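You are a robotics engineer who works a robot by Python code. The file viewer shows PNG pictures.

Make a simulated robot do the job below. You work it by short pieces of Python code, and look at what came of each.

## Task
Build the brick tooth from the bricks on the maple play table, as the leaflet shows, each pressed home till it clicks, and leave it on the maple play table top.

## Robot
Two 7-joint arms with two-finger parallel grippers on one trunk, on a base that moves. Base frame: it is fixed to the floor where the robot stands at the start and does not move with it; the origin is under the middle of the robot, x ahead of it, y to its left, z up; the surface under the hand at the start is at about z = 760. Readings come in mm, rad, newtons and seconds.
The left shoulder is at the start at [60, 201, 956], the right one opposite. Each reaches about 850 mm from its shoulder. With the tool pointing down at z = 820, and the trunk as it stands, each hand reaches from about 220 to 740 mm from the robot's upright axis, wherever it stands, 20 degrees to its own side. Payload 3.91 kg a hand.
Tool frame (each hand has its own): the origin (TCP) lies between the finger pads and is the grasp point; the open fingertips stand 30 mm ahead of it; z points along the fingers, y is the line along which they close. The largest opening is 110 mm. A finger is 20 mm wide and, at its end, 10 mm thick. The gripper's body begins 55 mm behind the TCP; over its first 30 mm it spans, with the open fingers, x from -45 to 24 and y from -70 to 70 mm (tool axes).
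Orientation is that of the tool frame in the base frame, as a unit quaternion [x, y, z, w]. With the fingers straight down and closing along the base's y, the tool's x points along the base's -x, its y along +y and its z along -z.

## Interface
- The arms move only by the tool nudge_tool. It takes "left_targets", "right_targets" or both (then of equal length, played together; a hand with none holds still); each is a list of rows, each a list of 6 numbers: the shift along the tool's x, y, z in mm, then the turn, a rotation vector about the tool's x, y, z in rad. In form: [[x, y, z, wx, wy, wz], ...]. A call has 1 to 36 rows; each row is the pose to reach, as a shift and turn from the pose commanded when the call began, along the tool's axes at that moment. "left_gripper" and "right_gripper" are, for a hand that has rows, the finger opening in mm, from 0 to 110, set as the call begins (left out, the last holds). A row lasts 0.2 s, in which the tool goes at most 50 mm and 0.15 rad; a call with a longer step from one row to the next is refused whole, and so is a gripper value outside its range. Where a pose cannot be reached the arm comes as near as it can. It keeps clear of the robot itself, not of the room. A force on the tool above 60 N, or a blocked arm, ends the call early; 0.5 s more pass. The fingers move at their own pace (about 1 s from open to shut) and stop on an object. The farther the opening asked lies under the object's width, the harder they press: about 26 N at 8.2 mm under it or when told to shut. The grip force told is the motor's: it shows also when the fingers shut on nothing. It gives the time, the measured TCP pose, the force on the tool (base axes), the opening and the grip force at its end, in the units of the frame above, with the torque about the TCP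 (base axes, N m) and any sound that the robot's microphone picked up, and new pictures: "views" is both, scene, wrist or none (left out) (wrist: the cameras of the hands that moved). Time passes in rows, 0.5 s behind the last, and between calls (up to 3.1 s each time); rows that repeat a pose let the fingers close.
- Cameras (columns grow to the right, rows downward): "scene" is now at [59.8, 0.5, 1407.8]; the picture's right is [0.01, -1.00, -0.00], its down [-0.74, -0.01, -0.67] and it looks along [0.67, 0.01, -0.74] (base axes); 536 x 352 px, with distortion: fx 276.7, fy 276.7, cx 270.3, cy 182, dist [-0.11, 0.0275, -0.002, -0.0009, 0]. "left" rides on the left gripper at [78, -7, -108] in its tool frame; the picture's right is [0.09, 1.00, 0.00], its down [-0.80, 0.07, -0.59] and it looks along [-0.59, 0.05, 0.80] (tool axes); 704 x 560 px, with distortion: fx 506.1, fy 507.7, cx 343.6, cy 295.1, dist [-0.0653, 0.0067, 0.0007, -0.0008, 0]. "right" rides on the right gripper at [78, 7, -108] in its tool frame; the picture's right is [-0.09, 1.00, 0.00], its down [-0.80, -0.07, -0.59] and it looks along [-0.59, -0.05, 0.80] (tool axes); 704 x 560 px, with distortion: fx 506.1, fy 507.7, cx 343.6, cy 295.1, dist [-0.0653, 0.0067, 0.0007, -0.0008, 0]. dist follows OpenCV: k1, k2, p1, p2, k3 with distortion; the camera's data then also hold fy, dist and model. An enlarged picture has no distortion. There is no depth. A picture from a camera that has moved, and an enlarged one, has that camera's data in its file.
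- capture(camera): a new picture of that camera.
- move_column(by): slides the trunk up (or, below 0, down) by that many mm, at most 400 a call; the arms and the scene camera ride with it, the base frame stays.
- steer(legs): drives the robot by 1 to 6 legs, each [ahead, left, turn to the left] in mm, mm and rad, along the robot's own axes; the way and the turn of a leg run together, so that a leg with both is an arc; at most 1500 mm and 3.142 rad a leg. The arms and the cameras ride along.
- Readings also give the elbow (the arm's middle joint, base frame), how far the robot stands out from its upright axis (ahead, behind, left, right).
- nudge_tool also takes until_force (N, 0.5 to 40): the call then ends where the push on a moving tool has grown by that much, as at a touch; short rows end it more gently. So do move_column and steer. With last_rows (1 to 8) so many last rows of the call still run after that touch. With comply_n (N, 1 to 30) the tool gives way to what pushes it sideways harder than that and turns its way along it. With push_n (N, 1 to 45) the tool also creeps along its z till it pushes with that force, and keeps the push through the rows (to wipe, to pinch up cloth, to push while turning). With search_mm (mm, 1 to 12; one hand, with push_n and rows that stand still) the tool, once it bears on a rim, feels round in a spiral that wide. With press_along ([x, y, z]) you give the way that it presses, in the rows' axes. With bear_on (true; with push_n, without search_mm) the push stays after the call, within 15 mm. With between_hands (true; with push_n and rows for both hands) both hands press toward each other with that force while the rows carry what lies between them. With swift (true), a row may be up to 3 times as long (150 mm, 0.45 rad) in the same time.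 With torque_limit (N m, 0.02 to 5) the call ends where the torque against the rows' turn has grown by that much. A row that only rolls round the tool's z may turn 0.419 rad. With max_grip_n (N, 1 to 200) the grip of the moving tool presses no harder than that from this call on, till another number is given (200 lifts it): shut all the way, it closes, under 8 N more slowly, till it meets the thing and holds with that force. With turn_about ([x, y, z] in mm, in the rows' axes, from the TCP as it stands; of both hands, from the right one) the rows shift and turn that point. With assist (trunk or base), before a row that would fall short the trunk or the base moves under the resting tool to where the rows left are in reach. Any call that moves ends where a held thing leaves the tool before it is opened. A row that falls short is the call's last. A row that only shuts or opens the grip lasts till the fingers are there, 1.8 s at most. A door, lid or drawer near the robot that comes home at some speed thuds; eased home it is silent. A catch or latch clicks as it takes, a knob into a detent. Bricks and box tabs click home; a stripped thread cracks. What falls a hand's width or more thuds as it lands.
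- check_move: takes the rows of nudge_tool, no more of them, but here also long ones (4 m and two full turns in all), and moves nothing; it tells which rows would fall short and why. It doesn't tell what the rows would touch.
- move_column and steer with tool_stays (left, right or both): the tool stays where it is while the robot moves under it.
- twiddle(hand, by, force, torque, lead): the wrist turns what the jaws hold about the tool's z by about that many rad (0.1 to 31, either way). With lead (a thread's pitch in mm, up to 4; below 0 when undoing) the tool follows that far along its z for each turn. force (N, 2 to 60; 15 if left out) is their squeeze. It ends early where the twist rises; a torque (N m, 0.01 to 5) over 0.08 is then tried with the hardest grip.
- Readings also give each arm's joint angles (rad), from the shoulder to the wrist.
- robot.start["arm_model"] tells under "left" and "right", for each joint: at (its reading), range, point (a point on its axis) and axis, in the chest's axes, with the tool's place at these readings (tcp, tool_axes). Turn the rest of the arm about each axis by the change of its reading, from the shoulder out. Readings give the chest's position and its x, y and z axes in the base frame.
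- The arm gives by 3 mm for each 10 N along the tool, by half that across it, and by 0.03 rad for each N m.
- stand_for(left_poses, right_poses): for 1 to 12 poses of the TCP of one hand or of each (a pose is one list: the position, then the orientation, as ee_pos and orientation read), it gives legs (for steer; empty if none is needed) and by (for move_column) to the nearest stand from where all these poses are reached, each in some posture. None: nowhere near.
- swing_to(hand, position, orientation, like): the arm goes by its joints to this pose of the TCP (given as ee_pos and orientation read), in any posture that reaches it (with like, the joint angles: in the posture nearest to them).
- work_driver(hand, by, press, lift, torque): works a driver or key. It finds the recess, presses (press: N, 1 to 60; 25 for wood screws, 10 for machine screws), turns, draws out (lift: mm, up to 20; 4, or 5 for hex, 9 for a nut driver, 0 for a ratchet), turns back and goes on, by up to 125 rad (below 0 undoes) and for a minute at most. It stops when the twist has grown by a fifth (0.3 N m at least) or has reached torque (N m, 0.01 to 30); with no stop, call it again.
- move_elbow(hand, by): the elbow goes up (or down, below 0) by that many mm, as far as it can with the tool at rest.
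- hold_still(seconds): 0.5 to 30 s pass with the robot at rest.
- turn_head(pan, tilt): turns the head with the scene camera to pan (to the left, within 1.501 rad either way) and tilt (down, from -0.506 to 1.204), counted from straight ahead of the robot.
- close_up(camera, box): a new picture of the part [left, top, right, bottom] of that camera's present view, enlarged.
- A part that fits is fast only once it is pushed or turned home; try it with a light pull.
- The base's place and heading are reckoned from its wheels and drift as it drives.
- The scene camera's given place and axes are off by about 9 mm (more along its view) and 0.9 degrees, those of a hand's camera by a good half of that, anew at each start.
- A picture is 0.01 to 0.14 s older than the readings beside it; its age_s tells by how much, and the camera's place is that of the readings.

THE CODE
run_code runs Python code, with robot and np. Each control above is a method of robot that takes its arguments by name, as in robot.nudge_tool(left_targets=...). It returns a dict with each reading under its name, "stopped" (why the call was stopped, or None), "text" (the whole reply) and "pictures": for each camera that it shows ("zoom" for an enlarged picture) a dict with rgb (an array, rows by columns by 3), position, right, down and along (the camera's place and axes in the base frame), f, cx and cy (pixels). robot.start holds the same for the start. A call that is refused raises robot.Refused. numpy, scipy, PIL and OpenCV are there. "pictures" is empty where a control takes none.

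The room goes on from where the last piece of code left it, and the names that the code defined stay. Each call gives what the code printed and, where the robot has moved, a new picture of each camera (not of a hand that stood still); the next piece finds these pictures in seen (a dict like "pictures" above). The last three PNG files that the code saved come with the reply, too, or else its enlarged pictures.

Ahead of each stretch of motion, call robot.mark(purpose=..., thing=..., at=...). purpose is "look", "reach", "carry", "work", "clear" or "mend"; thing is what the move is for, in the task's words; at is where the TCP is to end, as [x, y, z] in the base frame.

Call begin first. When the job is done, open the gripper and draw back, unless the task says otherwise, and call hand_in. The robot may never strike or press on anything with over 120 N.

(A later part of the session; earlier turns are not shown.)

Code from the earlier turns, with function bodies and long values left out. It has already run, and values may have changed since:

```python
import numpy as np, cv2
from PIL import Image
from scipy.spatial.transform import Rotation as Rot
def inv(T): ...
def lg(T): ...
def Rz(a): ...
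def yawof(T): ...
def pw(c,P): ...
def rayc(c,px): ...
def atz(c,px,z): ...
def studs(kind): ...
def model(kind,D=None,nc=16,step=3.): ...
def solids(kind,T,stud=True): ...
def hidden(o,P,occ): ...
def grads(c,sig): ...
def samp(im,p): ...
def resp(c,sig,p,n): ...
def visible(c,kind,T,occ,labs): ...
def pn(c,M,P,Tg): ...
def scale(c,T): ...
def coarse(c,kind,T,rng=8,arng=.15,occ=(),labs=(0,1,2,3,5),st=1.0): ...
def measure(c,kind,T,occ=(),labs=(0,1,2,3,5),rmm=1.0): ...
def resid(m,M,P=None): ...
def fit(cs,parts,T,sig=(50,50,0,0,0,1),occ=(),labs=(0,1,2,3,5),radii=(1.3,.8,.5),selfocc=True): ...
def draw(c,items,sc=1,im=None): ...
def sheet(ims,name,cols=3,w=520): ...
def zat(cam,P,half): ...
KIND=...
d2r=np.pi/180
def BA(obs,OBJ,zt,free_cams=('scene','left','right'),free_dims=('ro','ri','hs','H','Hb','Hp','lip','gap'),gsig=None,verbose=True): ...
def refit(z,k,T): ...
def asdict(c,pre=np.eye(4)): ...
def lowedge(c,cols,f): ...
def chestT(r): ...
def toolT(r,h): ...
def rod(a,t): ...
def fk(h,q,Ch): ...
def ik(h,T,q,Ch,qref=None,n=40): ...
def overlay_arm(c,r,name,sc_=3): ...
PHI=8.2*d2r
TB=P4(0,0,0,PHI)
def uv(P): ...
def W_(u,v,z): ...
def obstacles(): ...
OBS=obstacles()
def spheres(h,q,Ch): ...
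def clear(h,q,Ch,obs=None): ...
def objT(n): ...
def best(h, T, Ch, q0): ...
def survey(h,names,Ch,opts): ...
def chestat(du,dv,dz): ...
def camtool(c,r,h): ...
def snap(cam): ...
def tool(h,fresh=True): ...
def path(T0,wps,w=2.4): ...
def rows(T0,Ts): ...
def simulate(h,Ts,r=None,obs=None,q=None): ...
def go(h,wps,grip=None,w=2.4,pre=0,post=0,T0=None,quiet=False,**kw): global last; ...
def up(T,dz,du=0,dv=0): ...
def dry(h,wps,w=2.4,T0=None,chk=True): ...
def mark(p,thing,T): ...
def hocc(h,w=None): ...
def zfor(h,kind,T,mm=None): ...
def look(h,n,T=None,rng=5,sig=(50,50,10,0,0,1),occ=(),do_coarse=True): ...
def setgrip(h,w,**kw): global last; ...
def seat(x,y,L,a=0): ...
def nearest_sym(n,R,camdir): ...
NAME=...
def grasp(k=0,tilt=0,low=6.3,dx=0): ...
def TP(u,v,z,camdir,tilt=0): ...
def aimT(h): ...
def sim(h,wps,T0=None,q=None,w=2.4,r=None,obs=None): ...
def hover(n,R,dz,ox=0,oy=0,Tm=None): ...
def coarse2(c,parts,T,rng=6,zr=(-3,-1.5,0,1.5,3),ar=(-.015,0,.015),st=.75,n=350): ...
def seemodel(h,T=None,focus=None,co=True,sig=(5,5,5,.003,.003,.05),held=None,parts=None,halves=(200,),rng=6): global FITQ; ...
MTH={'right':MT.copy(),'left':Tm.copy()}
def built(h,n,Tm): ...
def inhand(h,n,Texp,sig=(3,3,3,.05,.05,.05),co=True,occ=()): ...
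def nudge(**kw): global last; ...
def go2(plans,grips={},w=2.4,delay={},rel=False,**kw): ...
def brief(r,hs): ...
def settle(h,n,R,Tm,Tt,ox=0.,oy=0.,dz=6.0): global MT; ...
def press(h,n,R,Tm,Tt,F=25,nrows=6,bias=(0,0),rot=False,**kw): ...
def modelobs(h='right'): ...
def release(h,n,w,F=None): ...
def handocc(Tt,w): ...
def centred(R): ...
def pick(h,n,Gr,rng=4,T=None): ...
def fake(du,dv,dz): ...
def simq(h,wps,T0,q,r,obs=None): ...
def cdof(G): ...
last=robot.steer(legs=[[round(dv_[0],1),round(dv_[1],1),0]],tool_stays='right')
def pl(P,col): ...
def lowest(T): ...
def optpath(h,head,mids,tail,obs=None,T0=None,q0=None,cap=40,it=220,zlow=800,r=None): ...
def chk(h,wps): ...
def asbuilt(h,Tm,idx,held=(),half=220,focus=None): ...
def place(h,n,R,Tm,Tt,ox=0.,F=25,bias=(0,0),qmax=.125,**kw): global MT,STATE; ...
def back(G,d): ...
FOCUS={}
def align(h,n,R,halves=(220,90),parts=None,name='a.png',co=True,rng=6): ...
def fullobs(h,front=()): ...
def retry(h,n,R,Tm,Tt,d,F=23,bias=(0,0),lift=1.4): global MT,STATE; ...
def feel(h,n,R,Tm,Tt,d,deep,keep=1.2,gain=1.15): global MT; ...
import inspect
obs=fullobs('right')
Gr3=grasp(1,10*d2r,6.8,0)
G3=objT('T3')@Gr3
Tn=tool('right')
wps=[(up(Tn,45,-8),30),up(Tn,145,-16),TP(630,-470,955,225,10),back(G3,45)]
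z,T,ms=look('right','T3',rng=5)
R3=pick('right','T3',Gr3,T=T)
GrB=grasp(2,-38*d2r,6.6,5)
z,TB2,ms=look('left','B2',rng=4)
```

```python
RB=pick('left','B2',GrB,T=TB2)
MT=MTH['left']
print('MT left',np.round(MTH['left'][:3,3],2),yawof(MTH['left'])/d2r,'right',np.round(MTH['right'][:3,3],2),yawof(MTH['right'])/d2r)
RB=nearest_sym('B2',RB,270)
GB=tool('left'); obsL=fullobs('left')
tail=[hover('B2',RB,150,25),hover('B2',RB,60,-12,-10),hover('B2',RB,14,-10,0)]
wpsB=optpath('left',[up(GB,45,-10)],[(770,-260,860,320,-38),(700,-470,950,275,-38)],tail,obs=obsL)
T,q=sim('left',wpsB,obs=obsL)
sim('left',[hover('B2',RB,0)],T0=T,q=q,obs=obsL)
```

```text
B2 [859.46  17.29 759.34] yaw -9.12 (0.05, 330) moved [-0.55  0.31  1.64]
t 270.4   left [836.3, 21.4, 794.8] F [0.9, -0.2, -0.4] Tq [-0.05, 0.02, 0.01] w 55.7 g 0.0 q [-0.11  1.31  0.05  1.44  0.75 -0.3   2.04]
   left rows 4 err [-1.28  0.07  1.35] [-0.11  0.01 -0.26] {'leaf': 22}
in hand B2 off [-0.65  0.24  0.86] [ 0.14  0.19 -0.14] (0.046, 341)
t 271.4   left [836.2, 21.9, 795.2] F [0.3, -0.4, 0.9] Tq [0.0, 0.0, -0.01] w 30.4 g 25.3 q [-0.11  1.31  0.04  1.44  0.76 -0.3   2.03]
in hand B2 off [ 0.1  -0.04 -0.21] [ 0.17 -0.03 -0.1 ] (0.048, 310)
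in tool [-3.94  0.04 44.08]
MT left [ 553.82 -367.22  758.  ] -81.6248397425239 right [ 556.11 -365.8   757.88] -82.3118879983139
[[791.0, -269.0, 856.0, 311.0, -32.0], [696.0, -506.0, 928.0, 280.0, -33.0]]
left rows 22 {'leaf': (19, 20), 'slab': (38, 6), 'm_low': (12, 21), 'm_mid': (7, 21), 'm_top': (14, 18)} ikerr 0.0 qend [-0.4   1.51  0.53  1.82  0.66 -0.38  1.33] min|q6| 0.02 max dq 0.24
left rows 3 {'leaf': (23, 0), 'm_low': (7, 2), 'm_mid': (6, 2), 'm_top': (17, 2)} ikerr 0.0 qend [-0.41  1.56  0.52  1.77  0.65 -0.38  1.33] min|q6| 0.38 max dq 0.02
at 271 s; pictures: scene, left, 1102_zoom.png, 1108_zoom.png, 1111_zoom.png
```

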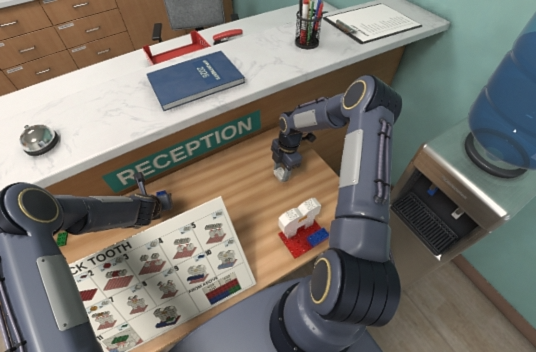

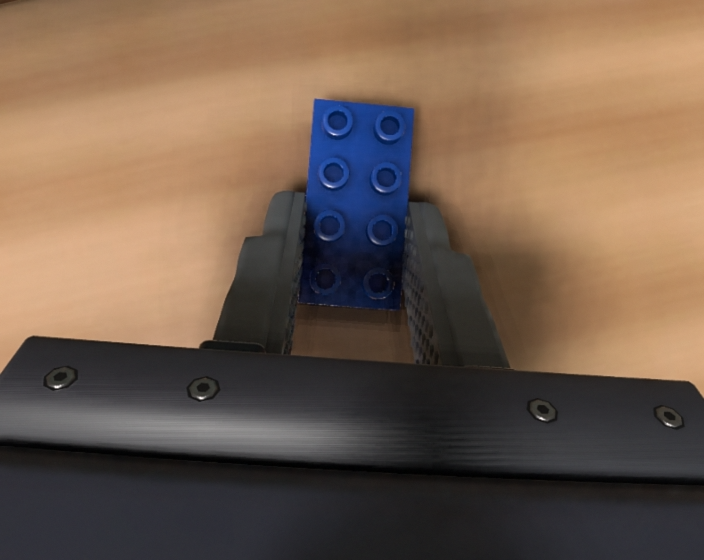

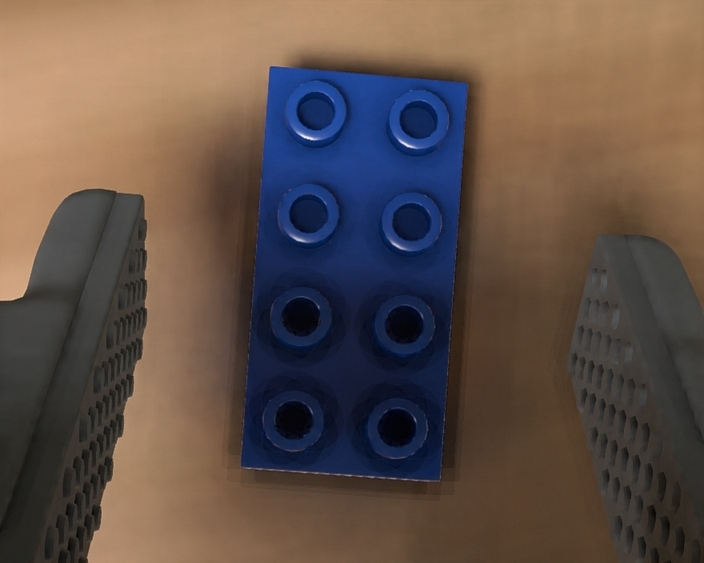

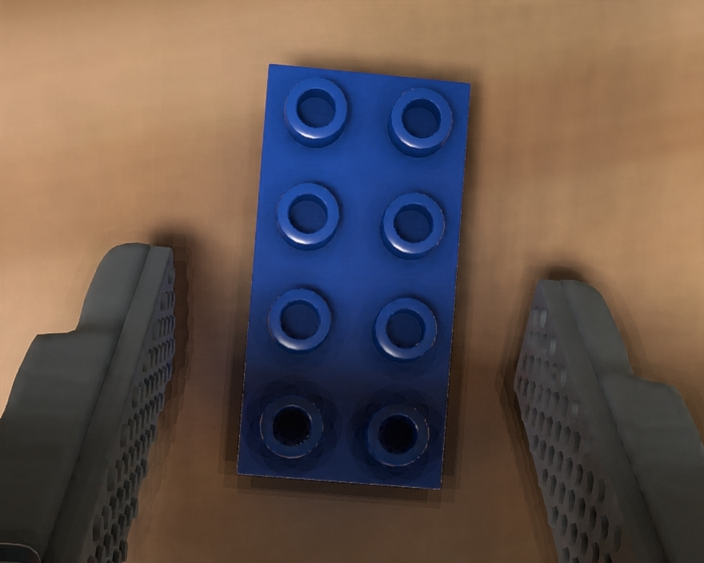

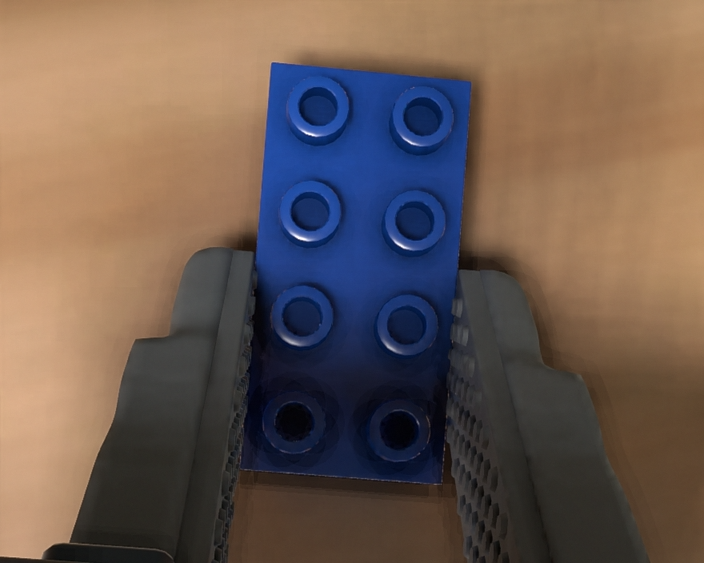

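```python
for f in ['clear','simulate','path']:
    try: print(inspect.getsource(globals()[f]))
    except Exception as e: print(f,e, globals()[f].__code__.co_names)
print({k:v[1:] for k,v in OBS.items()})
Image.fromarray(np.zeros((8,8,3),np.uint8)).save('a.png')
```

```text
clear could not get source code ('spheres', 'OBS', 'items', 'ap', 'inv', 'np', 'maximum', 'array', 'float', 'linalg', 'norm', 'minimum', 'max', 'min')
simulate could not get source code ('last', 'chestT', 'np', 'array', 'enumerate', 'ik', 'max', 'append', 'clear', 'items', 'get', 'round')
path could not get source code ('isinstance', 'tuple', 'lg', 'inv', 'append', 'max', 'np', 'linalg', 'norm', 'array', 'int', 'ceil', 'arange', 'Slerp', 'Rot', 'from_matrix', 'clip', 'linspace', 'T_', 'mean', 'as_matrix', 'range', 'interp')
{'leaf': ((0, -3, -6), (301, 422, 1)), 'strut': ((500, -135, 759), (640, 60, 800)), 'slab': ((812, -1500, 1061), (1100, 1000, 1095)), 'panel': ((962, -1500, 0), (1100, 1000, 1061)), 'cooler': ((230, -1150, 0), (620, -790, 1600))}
at 271 s; pictures: a.png
```

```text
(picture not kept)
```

```python
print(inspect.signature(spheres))
Ch=chestT(last)
s=spheres('left',np.array(last['left_joint angles']),Ch); print(type(s), [np.shape(x) for x in s] if isinstance(s,tuple) else np.shape(s))
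```

```text
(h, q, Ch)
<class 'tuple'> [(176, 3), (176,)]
at 271 s; pictures: none, as the robot has not moved
```

```python
def armgap(qL,qR,Ch=None):
    Ch=chestT(last) if Ch is None else Ch
    a,ra=spheres('left',qL,Ch); b,rb=spheres('right',qR,Ch)
    return (np.linalg.norm(a[:,None]-b[None],axis=2)-ra[:,None]-rb[None]).min()
TsL=path(GB,wpsB,2.4); c,e,qL=simulate('left',TsL,obs=obsL)
Gn=tool('right')
for P in [(650,-655,900,225,0),(660,-680,880,225,10),(680,-690,880,240,10),(640,-680,900,210,10),(700,-690,860,250,10)]:
    w=[up(Gn,35),TP(*P)]
    TsR=path(Gn,w,2.4); c,e,qR=simulate('right',TsR,obs=obs)
    print(P,len(TsR),c,e,[round(armgap(qL[i],qR[min(i,len(qR)-1)])) for i in range(len(qL))])
chk('left',wpsB)
```

```text
(650, -655, 900, 225, 0) 9 {'slab': (54, 1)} 0.0 [316, 316, 310, 294, 273, 251, 230, 203, 170, 133, 97, 73, 73, 94, 113, 133, 115, 109, 132, 168, 193, 202]
(660, -680, 880, 225, 10) 9 {'slab': (54, 1)} 0.0 [316, 318, 315, 304, 288, 272, 255, 232, 200, 165, 128, 101, 103, 129, 145, 135, 114, 108, 130, 164, 188, 198]
(680, -690, 880, 240, 10) 8 {'slab': (54, 1)} 0.0 [316, 319, 321, 320, 315, 291, 268, 246, 219, 184, 145, 119, 122, 148, 152, 126, 106, 99, 120, 154, 179, 188]
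(640, -680, 900, 210, 10) 11 {'slab': (54, 1)} 0.0 [316, 315, 307, 290, 267, 243, 221, 200, 180, 156, 126, 101, 102, 121, 142, 146, 125, 118, 141, 175, 200, 209]
(700, -690, 860, 250, 10) 7 {'slab': (52, 1)} 0.0 [316, 324, 335, 341, 325, 294, 269, 246, 225, 190, 150, 127, 133, 140, 143, 113, 93, 86, 107, 141, 165, 174]
check: every row is in reach
at 271 s; pictures: scene
```

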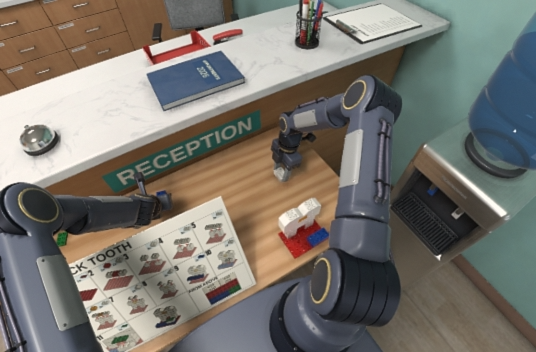

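```python
PARK=TP(650,-660,895,225,8)
mark('carry',NAME['B2'],hover('B2',RB,0))
go2({'left':wpsB[:-1],'right':[up(Gn,35),PARK]})
FOCUS['B2']=(np.array([10,-10,20.]),(330,200),None)
MT=MTH['left']
RB,Tm,Tt,d=align('left','B2',RB,rng=8)
print(FITQ, np.round(Tm[:3,3],2), yawof(Tm)/d2r)
```

```text
t 276.1   left [503.0, -306.6, 861.8] F [0.1, 0.4, 0.3] Tq [0.0, 0.02, 0.0] w 30.4 g 26.0 q [-0.52  1.34  0.47  1.9   0.65 -0.33  1.52]
t 276.1   right [736.7, -560.4, 892.7] F [-0.6, 0.2, -0.7] Tq [-0.01, -0.04, 0.02] w 46.5 g 26.4 q [ 0.87  0.72  0.2   1.41 -0.35  0.81 -1.32]
   left rows 21 err [ 1.39 -0.81 -1.59] [ 0.25  0.03 -0.02] {'leaf': 21}
   right rows 9 err [1.05 1.52 0.82] [ 0.17 -0.01 -0.12] {}
model moved [-0.4   0.05  1.6 ] [ 0.08  0.02 -0.56] (0.097, 1834)
in hand B2 off [ 0.33  0.   -0.42] [ 0.03 -0.23  0.05] (0.051, 310)
brick vs seat (mm) [-10.76  -9.35  60.14] deg [ 0.13 -0.28  0.78]
0.097 [ 553.82 -366.82  759.6 ] -82.18197717873487
at 276 s; pictures: scene, right, left, a.png
```

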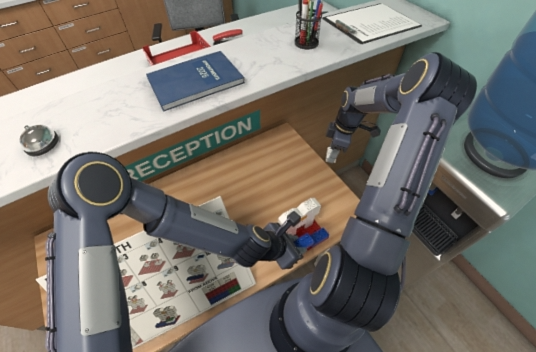

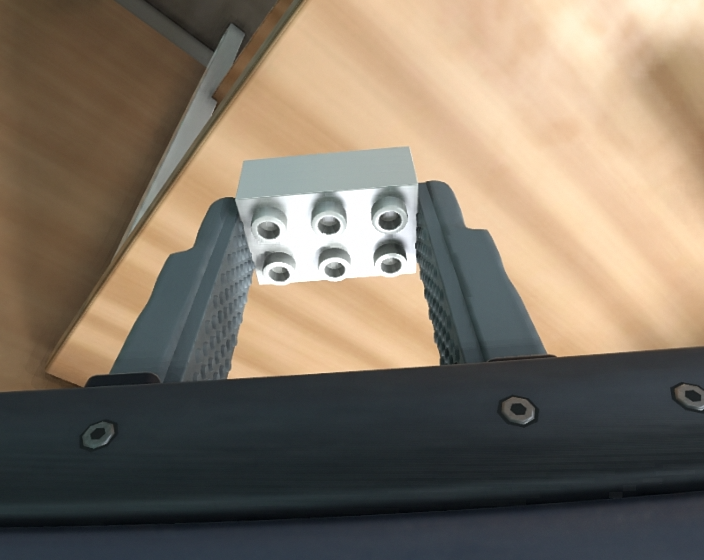

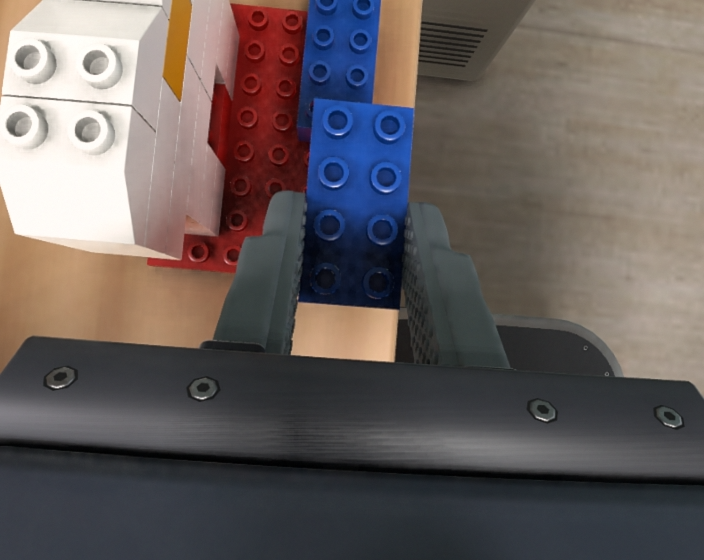

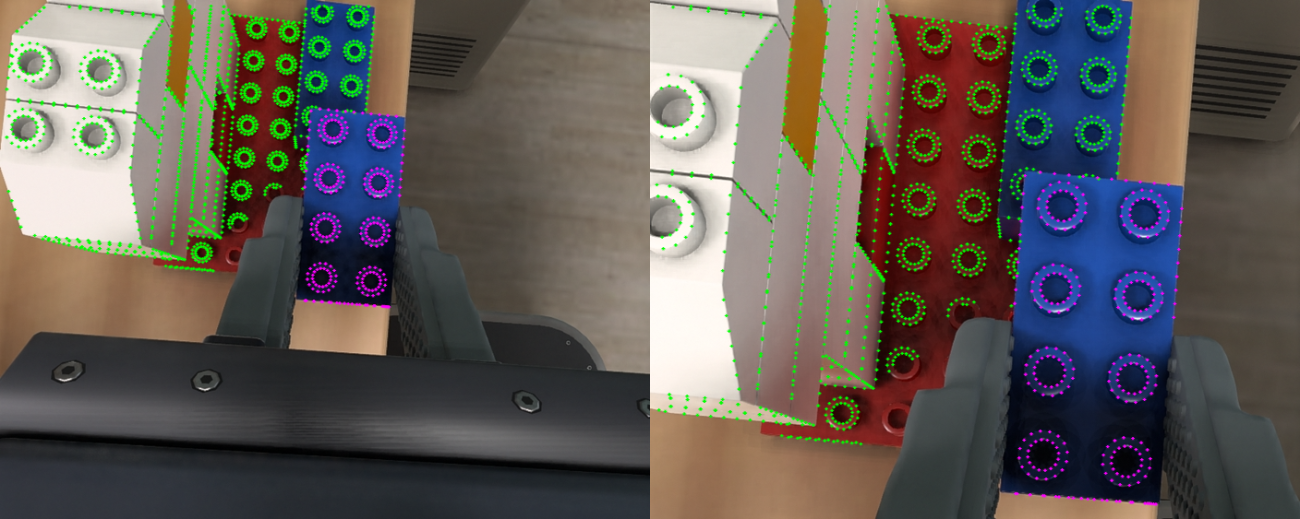

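```python
MT=Tm
w=[(hover('B2',RB,13,-4,0),25)]
sim('left',w,obs=fullobs('left'))
go2({'left':w},rel=True)
RB,Tm,Tt,d=align('left','B2',RB,rng=5)
print(FITQ)
```

```text
left rows 5 {'leaf': (20, 1), 'm_low': (8, 4), 'm_mid': (6, 4), 'm_top': (16, 0)} ikerr 0.0 qend [-0.48  1.47  0.45  1.8   0.57 -0.31  1.49] min|q6| 0.31 max dq 0.05
t 277.5   left [513.9, -311.8, 815.5] F [0.2, -0.2, -0.1] Tq [0.01, 0.01, -0.02] w 30.4 g 25.5 q [-0.47  1.48  0.46  1.8   0.57 -0.33  1.49]
   left rows 5 err [-0.72 -0.14  1.55] [ 0.06  0.09 -0.18] {'leaf': 25}
model moved [ 0.64  0.31 -1.53] [-0.05 -0.05  0.  ] (0.079, 1241)
in hand B2 off [ 0.1   0.04 -0.19] [ 0.15 -0.15  0.01] (0.053, 298)
brick vs seat (mm) [-4.08 -0.11 12.72] deg [ 0.14 -0.19  0.18]
0.079
at 278 s; pictures: scene, left, a.png
```

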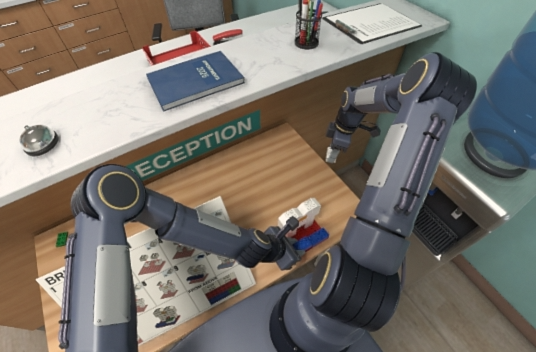

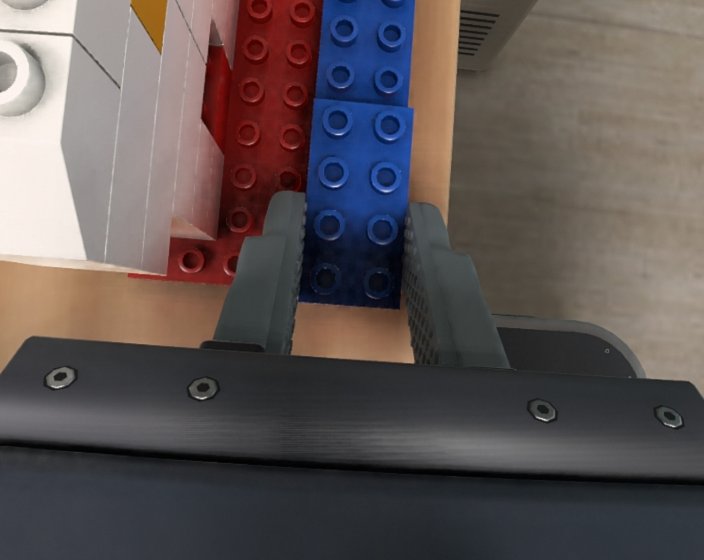

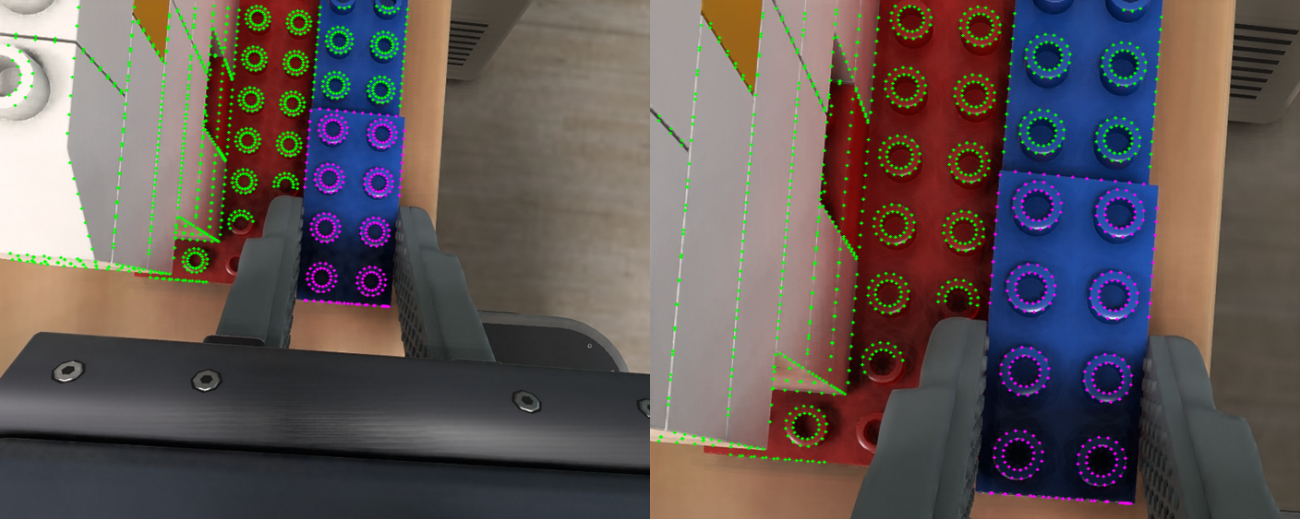

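```python
RB,Tm,Tt,d=settle('left','B2',RB,Tm,Tt,ox=-0.3,dz=5.5)
print(FITQ)
```

```text
t 278.5   left [514.5, -314.8, 806.8] F [0.1, -0.1, -0.2] Tq [-0.01, -0.02, 0.01] w 30.4 g 26.1 q [-0.48  1.5   0.45  1.77  0.56 -0.31  1.48]
model moved [-0.47 -1.22 -0.68] [ 0.01  0.03 -0.07] (0.076, 1152)
in hand B2 off [ 0.03  0.02 -0.04] [ 0.04 -0.06 -0.  ] (0.054, 298)
brick vs seat (mm) [-0.29  0.12  4.87] deg [ 0.09 -0.09 -0.33]
0.076
at 279 s; pictures: scene, left, a.png
```

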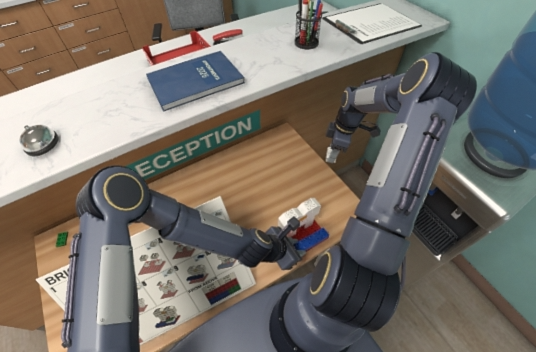

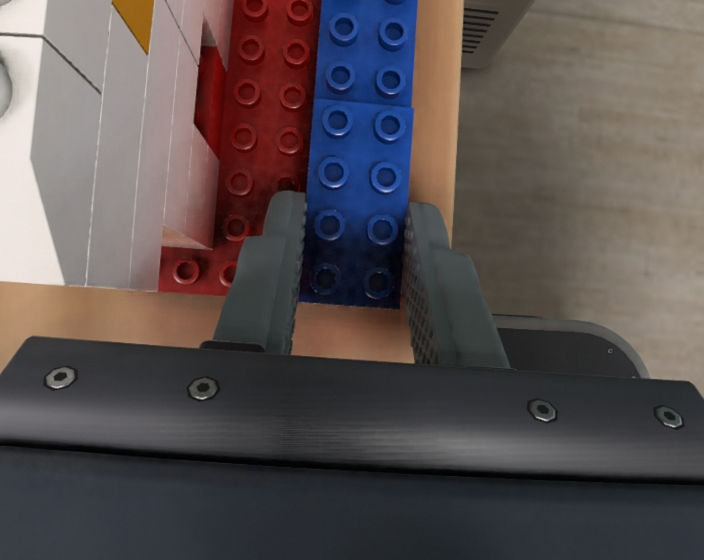

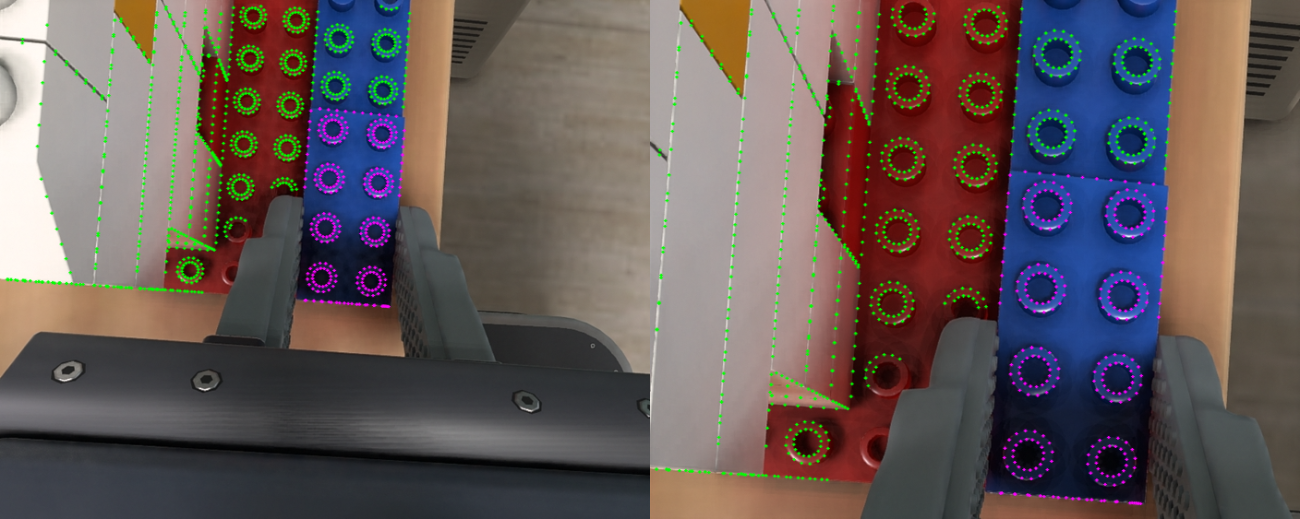

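```python
ok=press('left','B2',RB,Tm,Tt,F=28,bias=(-0.15,0.1))
print(last['text'][-400:] if False else ok)
MT=Tm; RB,Tm,Tt,d=align('left','B2',RB,rng=4)
```

```text
t 279.9   left [514.4, -315.4, 802.3] F [-3.3, 3.2, 26.8] Tq [-0.26, -0.06, 0.02] w 30.4 g 26.1 q [-0.46  1.53  0.46  1.76  0.54 -0.32  1.48]
False
model moved [0.05 0.04 0.23] [-0.   -0.19 -0.17] (0.077, 1162)
in hand B2 off [ 0.05  0.02 -0.12] [ 0.13 -0.05  0.09] (0.055, 310)
brick vs seat (mm) [ 0.16 -0.03  0.07] deg [ 0.17 -0.6  -0.02]
at 280 s; pictures: scene, left, a.png
```

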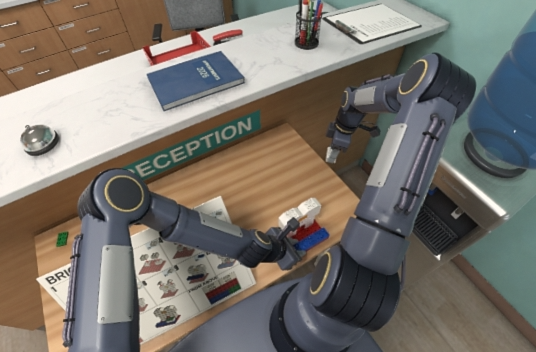

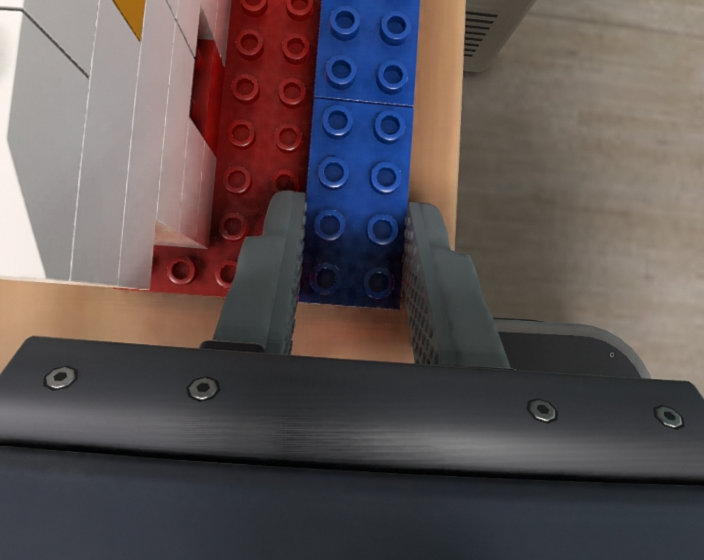

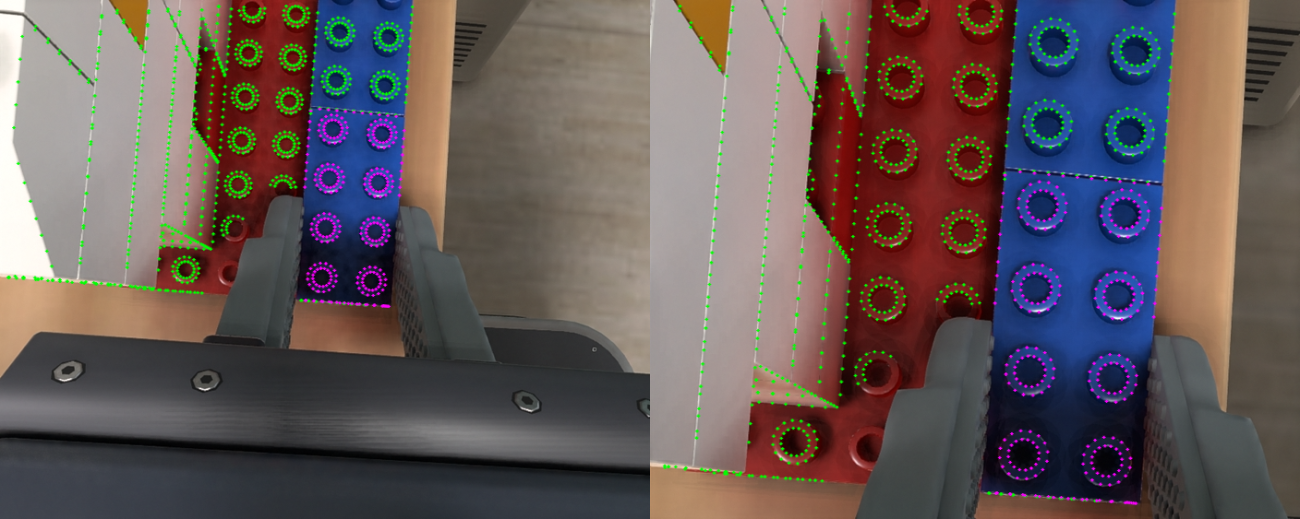

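```python
print(last['text'][:900])
```

```text
time_s: 279.9
left_ee_pos: [514.4, -315.4, 802.3]
left_orientation: [0.71, -0.623, 0.245, 0.22]
left_force: [-3.3, 3.2, 26.8]
left_mean force: [-1.92, 2.43, 20.99]
left_wrist_torque: [-0.26, -0.06, 0.02]
left_gripper_width: 30.4
left_gripper_force: 26.1
left_joint angles: [-0.459, 1.527, 0.457, 1.761, 0.541, -0.316, 1.477]
left_elbow: [572.9, 12.3, 1185.0]
right_ee_pos: [736.5, -560.1, 892.5]
right_orientation: [-0.447, 0.892, 0.03, 0.063]
right_force: [-0.5, -0.6, 0.8]
right_mean force: [-0.19, 0.14, 0.05]
right_wrist_torque: [-0.01, 0.02, 0.02]
right_gripper_width: 46.5
right_gripper_force: 26.2
right_joint angles: [0.871, 0.724, 0.197, 1.4, -0.346, 0.805, -1.323]
right_elbow: [492.4, -517.2, 1301.2]
left joints allow a turn about the tool's z of: [0.698, -2.618]
trunk travel left (down, up): [-567.0, 23.0]
robot x, y, heading: [222.8, -104.2, 0.15]
stands out: [491.0, 287.0, 294.0, 61
at 280 s; pictures: none, as the robot has not moved
```

```python
Tt=tool('left'); along=Tt[:3,:3].T@(-Tm[:3,2])
mark('work',NAME['B2'],hover('B2',RB,0,0,0,Tm))
nudge(left_targets=[[0,0,0,0,0,0]]*4,push_n=32,press_along=[round(float(x),4) for x in along]); brief(last,['left'])
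print('click' in last['text'])
MT=Tm; RB,Tm,Tt,d=align('left','B2',RB,rng=4)
```

```text
t 280.9   left [514.4, -315.5, 801.9] F [-3.8, 3.9, 31.3] Tq [-0.33, -0.06, 0.02] w 30.4 g 25.5 q [-0.45  1.53  0.46  1.76  0.53 -0.32  1.48]
  > heard: click
True
model moved [ 0.68  0.34 -0.62] [ 0.02 -0.03 -0.04] (0.071, 1190)
in hand B2 off [-0.05  0.03  0.19] [0.06 0.15 0.1 ] (0.064, 308)
brick vs seat (mm) [ 0.33 -0.02 -0.12] deg [ 0.21 -0.73  0.02]
at 281 s; pictures: scene, a.png
```

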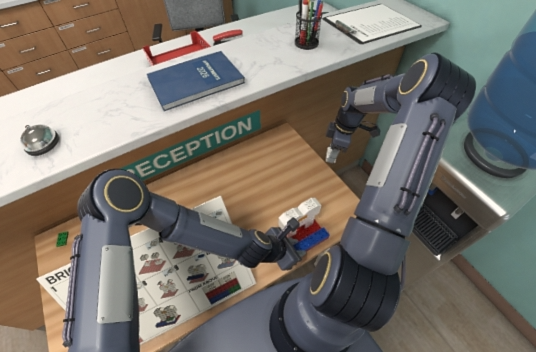

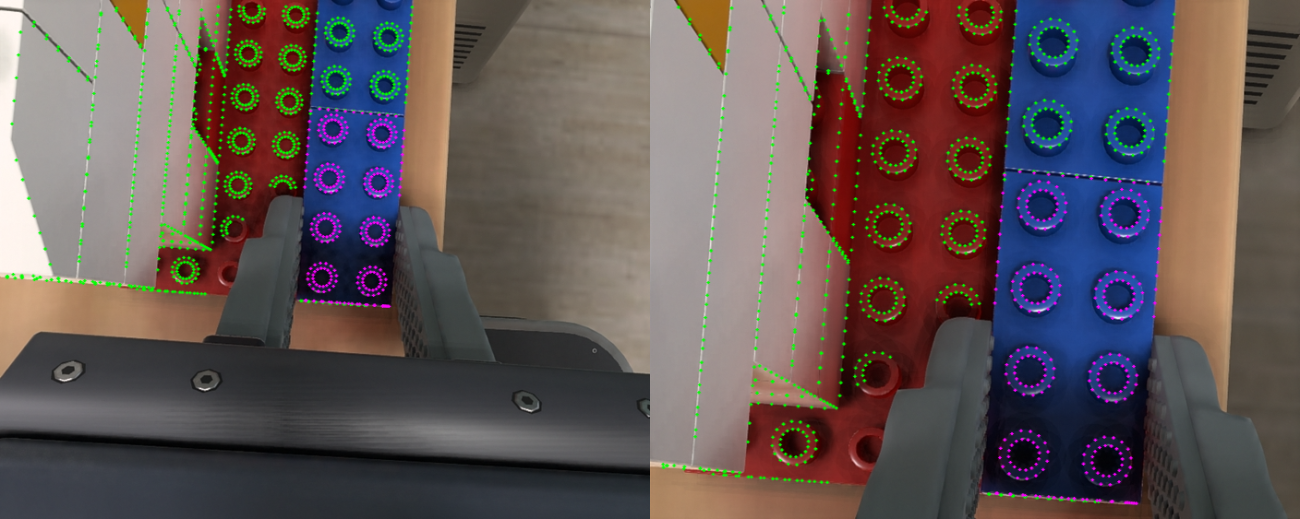

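```python
built('left','B2',Tm)
print([k for k in last.keys()]); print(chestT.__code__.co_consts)
print(np.round(chestT(last),2))
GrG=grasp(0,27*d2r,1.0,0); Gg=objT('green')@GrG; print(cdof(Gg), uv(Gg[:3,3]))
RG0=nearest_sym('green',inv(GrG),270); Hs=hover('green',RG0,0); print(cdof(Hs),uv(Hs[:3,3]))
Image.fromarray(np.zeros((8,8,3),np.uint8)).save('a.png')
```

```text
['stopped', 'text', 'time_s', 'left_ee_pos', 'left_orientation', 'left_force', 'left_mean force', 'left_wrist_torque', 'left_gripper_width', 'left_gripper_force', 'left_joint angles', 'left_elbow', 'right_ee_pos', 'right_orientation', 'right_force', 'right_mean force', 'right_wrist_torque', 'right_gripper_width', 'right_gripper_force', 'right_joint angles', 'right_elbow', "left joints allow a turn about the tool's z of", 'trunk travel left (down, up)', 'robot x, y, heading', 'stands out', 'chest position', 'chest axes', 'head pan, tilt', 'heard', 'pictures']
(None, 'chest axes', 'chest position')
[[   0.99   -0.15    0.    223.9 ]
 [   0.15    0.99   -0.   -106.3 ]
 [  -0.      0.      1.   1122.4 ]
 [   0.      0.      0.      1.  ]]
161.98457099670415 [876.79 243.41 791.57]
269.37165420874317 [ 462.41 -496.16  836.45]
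at 281 s; pictures: a.png
```

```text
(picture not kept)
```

```python
def fake(du,dv,dz=0,dth=0,r=None):
    r=dict(r or last); Ch=chestT(r)
    r['chest position']=list(Ch[:3,3]+TB[:3,:3]@np.array([du,dv,0])+np.array([0,0,dz]))
    A=np.array(r['chest axes']); 
    r['chest axes']=(Rz(dth)@Ch[:3,:3]).T.tolist() if np.allclose(A.T,Ch[:3,:3],atol=.02) else (Rz(dth)@Ch[:3,:3]).tolist()
    return r
qn=np.array(last['left_joint angles']); Tn=tool('left')
o=fullobs('left')
for dv in (0,-100,-150,-200,-250,-300):
    r=fake(0,dv); Ch=chestT(r); q=qn.copy()
    Ts=path(Tn,[up(Tn,150),hover('green',RG0,100),Hs],2.4)
    for T in Ts: q,e=ik('left',T,q,Ch,n=30)
    print(dv,np.round(q,2),round(e,2),{k:round(v) for k,v in clear('left',q,Ch,o).items() if v<80})
print([ (j['range']) for j in robot.start['arm_model']['left']['joints']] if 'joints' in robot.start['arm_model']['left'] else robot.start['arm_model']['left'])
print(robot.stand_for(left_poses=[list(Hs[:3,3])+list(Rot.from_matrix(Hs[:3,:3]).as_quat())])['text'])
```

```text
0 [-0.88  2.04 -0.61  0.05  0.31  1.99  2.98] 172.78 {'leaf': 35, 'm_low': 27, 'm_mid': -4, 'm_top': -8}
-100 [-1.46  1.77 -0.66  0.81  0.45  1.46  2.59] 0.0 {'m_low': 19, 'm_mid': 7, 'm_top': 8}
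-150 [-1.51  1.66 -0.63  1.12  0.43  1.28  2.51] 0.0 {'m_low': 19, 'm_mid': 7, 'm_top': 8}
-200 [-1.51  1.57 -0.59  1.36  0.38  1.13  2.46] 0.0 {'m_low': 19, 'm_mid': 7, 'm_top': 8}
-250 [-1.47  1.48 -0.54  1.56  0.31  0.97  2.45] 0.0 {'m_low': 19, 'm_mid': 7, 'm_top': 8}
-300 [-1.4   1.39 -0.47  1.75  0.18  0.82  2.49] 0.0 {'m_low': 19, 'm_mid': 7, 'm_top': 8}
{'at': [-0.46827, 0.31468, -0.01344, 1.46573, -0.30962, 1.52175, 0.4955], 'range': [[-2.25147, 2.25147], [-1.46608, 2.05949], [-2.56563, 2.56563], [0.03491, 2.6529], [-2.86234, 2.86234], [-2.00713, 2.00713], [-3.00197, 3.00197]], 'point': [[58.7, 146.4, -150.9], [58.4, 201.6, 0.3], [86.3, 221.4, 95.8], [151.3, 267.5, 318.5], [239.0, 220.1, 313.9], [425.5, 119.3, 303.9], [425.7, 119.3, 233.9]], 'axis': [[-0.0015, 0.3431, 0.9393], [0.4519, 0.8382, -0.3054], [-0.2747, -0.195, -0.9416], [0.4404, 0.8449, -0.3035], [-0.8788, 0.4749, 0.0468], [0.4754, 0.8797, 0.001], [-0.0025, 0.0002, 1.0]], 'slides': [False, False, False, False, False, False, False], 'tcp': [426.0, 119.3, 98.9], 'tool_axes': [[-1.0, -0.0001, -0.0025], [-0.0001, 1.0, -0.0002], [0.0025, -0.0002, -1.0]]}
legs: [[0.0, -225.0, 0.0]]
by: 0.0
at 281 s; pictures: scene
```

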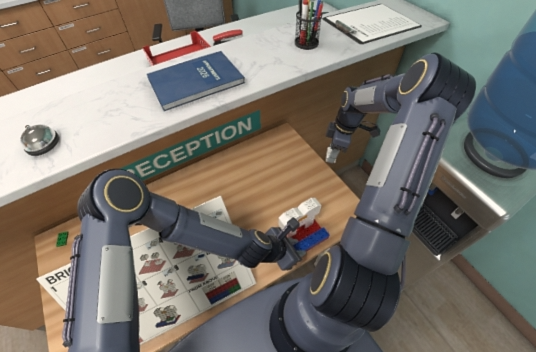

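```python
MT=MTH['left']; oL=fullobs('left')
head=[(hover('B2',RB,20,-7,0),25),hover('B2',RB,60,-12,-10),hover('B2',RB,150,25)]
tail=[back(Gg,45)]
best=[]
for mids in ([(690,-480,935,265,-25),(790,-270,860,220,0),(810,0,850,175,25)],
             [(660,-450,950,250,-15),(780,-290,870,200,15),(820,50,850,170,27)]):
    w=optpath('left',head,mids,tail,obs=oL,it=300)
    T,q=sim('left',w,obs=oL); sim('left',[Gg],T0=T,q=q,obs=oL); best.append(w)
Image.fromarray(np.zeros((8,8,3),np.uint8)).save('a.png')
```

```text
[[681.0, -479.0, 945.0, 258.0, -34.0], [745.0, -273.0, 863.0, 223.0, 7.0], [818.0, 14.0, 845.0, 176.0, 35.0]]
left rows 30 {'leaf': (24, 1), 'slab': (25, 29), 'panel': (68, 29), 'm_low': (7, 0), 'm_mid': (8, 0), 'm_top': (12, 2)} ikerr 0.0 qend [ 0.64  1.16  0.44  1.07 -0.65  0.54 -0.46] min|q6| 0.02 max dq 0.24
left rows 4 {'slab': (28, 0), 'panel': (48, 3)} ikerr 0.0 qend [ 0.61  1.29  0.44  0.91 -0.65  0.55 -0.5 ] min|q6| 0.54 max dq 0.06
[[639.0, -445.0, 944.0, 229.0, -15.0], [769.0, -271.0, 867.0, 213.0, 17.0], [809.0, 73.0, 850.0, 181.0, 33.0]]
left rows 29 {'leaf': (24, 1), 'slab': (25, 28), 'panel': (68, 28), 'm_low': (7, 0), 'm_mid': (8, 0), 'm_top': (12, 2)} ikerr 0.0 qend [ 0.65  1.16  0.45  1.07 -0.67  0.55 -0.45] min|q6| 0.04 max dq 0.26
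left rows 4 {'slab': (28, 0), 'panel': (48, 3)} ikerr 0.0 qend [ 0.62  1.3   0.46  0.91 -0.67  0.56 -0.49] min|q6| 0.55 max dq 0.06
at 281 s; pictures: a.png
```

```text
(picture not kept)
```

```python
for tl in (30,33):
    GrG=grasp(0,tl*d2r,0.8,0); Gg=objT('green')@GrG
    w=head+[TP(650,-450,946,235,-18),TP(769,-271,867,213,17),TP(809,73,850,181,33),back(Gg,45)]
    T,q=sim('left',w,obs=oL); sim('left',[Gg],T0=T,q=q,obs=oL)
GrG=grasp(0,31*d2r,0.8,0); Gg=objT('green')@GrG
wL=head+[TP(650,-450,946,235,-18),TP(769,-271,867,213,17),TP(809,73,850,181,33),back(Gg,45)]
TsL=path(tool('left'),wL,2.4); c,e,qL=simulate('left',TsL,obs=oL); print(c)
MT=MTH['right']; R3=nearest_sym('T3',R3,180); oR=fullobs('right')
wR=[TP(590,-560,945,200,10),hover('T3',R3,125,0,-16),hover('T3',R3,40,0,-8),hover('T3',R3,14,0,-2)]
sim('right',wR,obs=oR)
TsR=path(tool('right'),wR,2.4); c,e,qR=simulate('right',TsR,obs=oR)
for dl in (8,12,16):
    print(dl,[round(armgap(qL[min(i,len(qL)-1)],qR[min(max(i-dl,0),len(qR)-1)])) for i in range(len(qL))])
print([np.round(uv(T[:3,3])) for T in TsR])
chk('left',wL); chk('right',wR)
Image.fromarray(np.zeros((8,8,3),np.uint8)).save('a.png')
```

```text
left rows 29 {'leaf': (24, 1), 'slab': (39, 28), 'm_low': (7, 0), 'm_mid': (8, 0), 'm_top': (12, 2)} ikerr 0.0 qend [ 0.7   1.16  0.5   1.12 -0.71  0.48 -0.45] min|q6| 0.02 max dq 0.27
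left rows 4 {'slab': (41, 0), 'panel': (53, 3)} ikerr 0.0 qend [ 0.67  1.3   0.51  0.96 -0.71  0.5  -0.49] min|q6| 0.48 max dq 0.06
left rows 29 {'leaf': (24, 1), 'slab': (46, 12), 'm_low': (7, 0), 'm_mid': (8, 0), 'm_top': (12, 2)} ikerr 0.0 qend [ 0.76  1.17  0.56  1.16 -0.77  0.43 -0.44] min|q6| 0.02 max dq 0.28
left rows 4 {'slab': (54, 0), 'panel': (58, 3)} ikerr 0.0 qend [ 0.72  1.3   0.57  1.   -0.77  0.44 -0.48] min|q6| 0.43 max dq 0.06
{'leaf': (24, 1), 'slab': (43, 28), 'm_low': (7, 0), 'm_mid': (8, 0), 'm_top': (12, 2)}
right rows 12 {'m_low': (47, 11), 'm_mid': (36, 11), 'm_top': (24, 11)} ikerr 0.0 qend [ 0.27  0.69 -0.6   2.42 -0.73 -0.33  0.03] min|q6| 0.06 max dq 0.24
8 [216, 199, 169, 136, 117, 122, 145, 123, 109, 78, 51, 50, 68, 106, 152, 182, 185, 188, 208, 239, 276, 307, 338, 362, 390, 417, 439, 447, 450]
12 [216, 199, 169, 136, 117, 122, 145, 123, 109, 101, 104, 123, 147, 155, 161, 182, 193, 212, 237, 268, 292, 313, 338, 362, 390, 417, 439, 447, 450]
16 [216, 199, 169, 136, 117, 122, 145, 123, 109, 101, 104, 123, 147, 175, 189, 194, 207, 225, 247, 275, 303, 330, 350, 372, 398, 420, 439, 447, 450]
[array([ 644., -652.,  898.]), array([ 633., -633.,  907.]), array([ 616., -604.,  923.]), array([ 594., -574.,  936.]), array([ 565., -548.,  944.]), array([ 529., -527.,  946.]), array([ 491., -506.,  947.]), array([ 462., -490.,  938.]), array([ 450., -482.,  912.]), array([ 453., -481.,  873.]), array([ 457., -481.,  847.]), array([ 459., -481.,  838.])]
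check: every row is in reach
check: every row is in reach
at 281 s; pictures: scene, a.png
```

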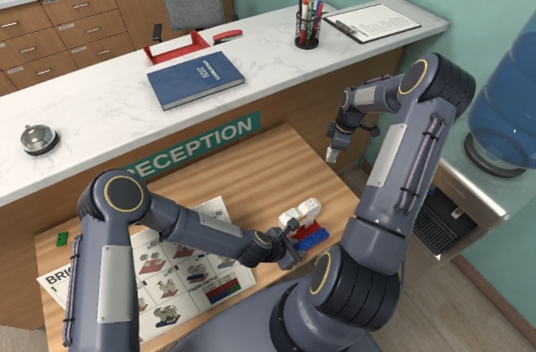

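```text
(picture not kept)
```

```python
release('left','B2',39.5)
mark('carry',NAME['T3'],hover('T3',R3,0))
go2({'left':wL,'right':wR},delay={'right':15})
FOCUS['T3']=(np.array([15,-25,25.]),(300,170),None)
MT=MTH['right']
R3,Tm,Tt,d=align('right','T3',R3,rng=7); print(FITQ)
```

```text
t 282.4   left [516.4, -315.3, 801.0] F [0.7, 0.3, -0.2] Tq [0.03, 0.01, 0.02] w 39.6 g 0.1 q [-0.45  1.53  0.46  1.76  0.54 -0.32  1.47]
t 289.4   left [809.2, 373.2, 826.9] F [1.1, 0.6, 0.7] Tq [0.01, -0.02, -0.01] w 39.6 g 0.0 q [ 0.73  1.17  0.54  1.14 -0.78  0.46 -0.41]
t 289.4   right [523.8, -408.2, 837.9] F [-0.3, -0.8, -0.4] Tq [0.0, -0.02, 0.03] w 46.5 g 26.1 q [ 0.33  0.68 -0.55  2.42 -0.65 -0.32 -0.06]
   left rows 29 err [ 1.28 -0.12  1.78] [ 0.03  0.18 -0.36] {'slab': 45}
   right rows 27 err [-1.15  0.76  0.35] [-0.02  0.17 -0.14] {}
model moved [2.49 0.43 0.66] [-0.1  -0.13 -0.85] (0.082, 1012)
in hand T3 off [-0.01 -0.04 -0.08] [0.04 0.03 0.07] (0.042, 242)
brick vs seat (mm) [-2.69 -0.91 12.95] deg [-0.02  0.17  1.06]
0.082
at 289 s; pictures: scene, right, left, a.png
```

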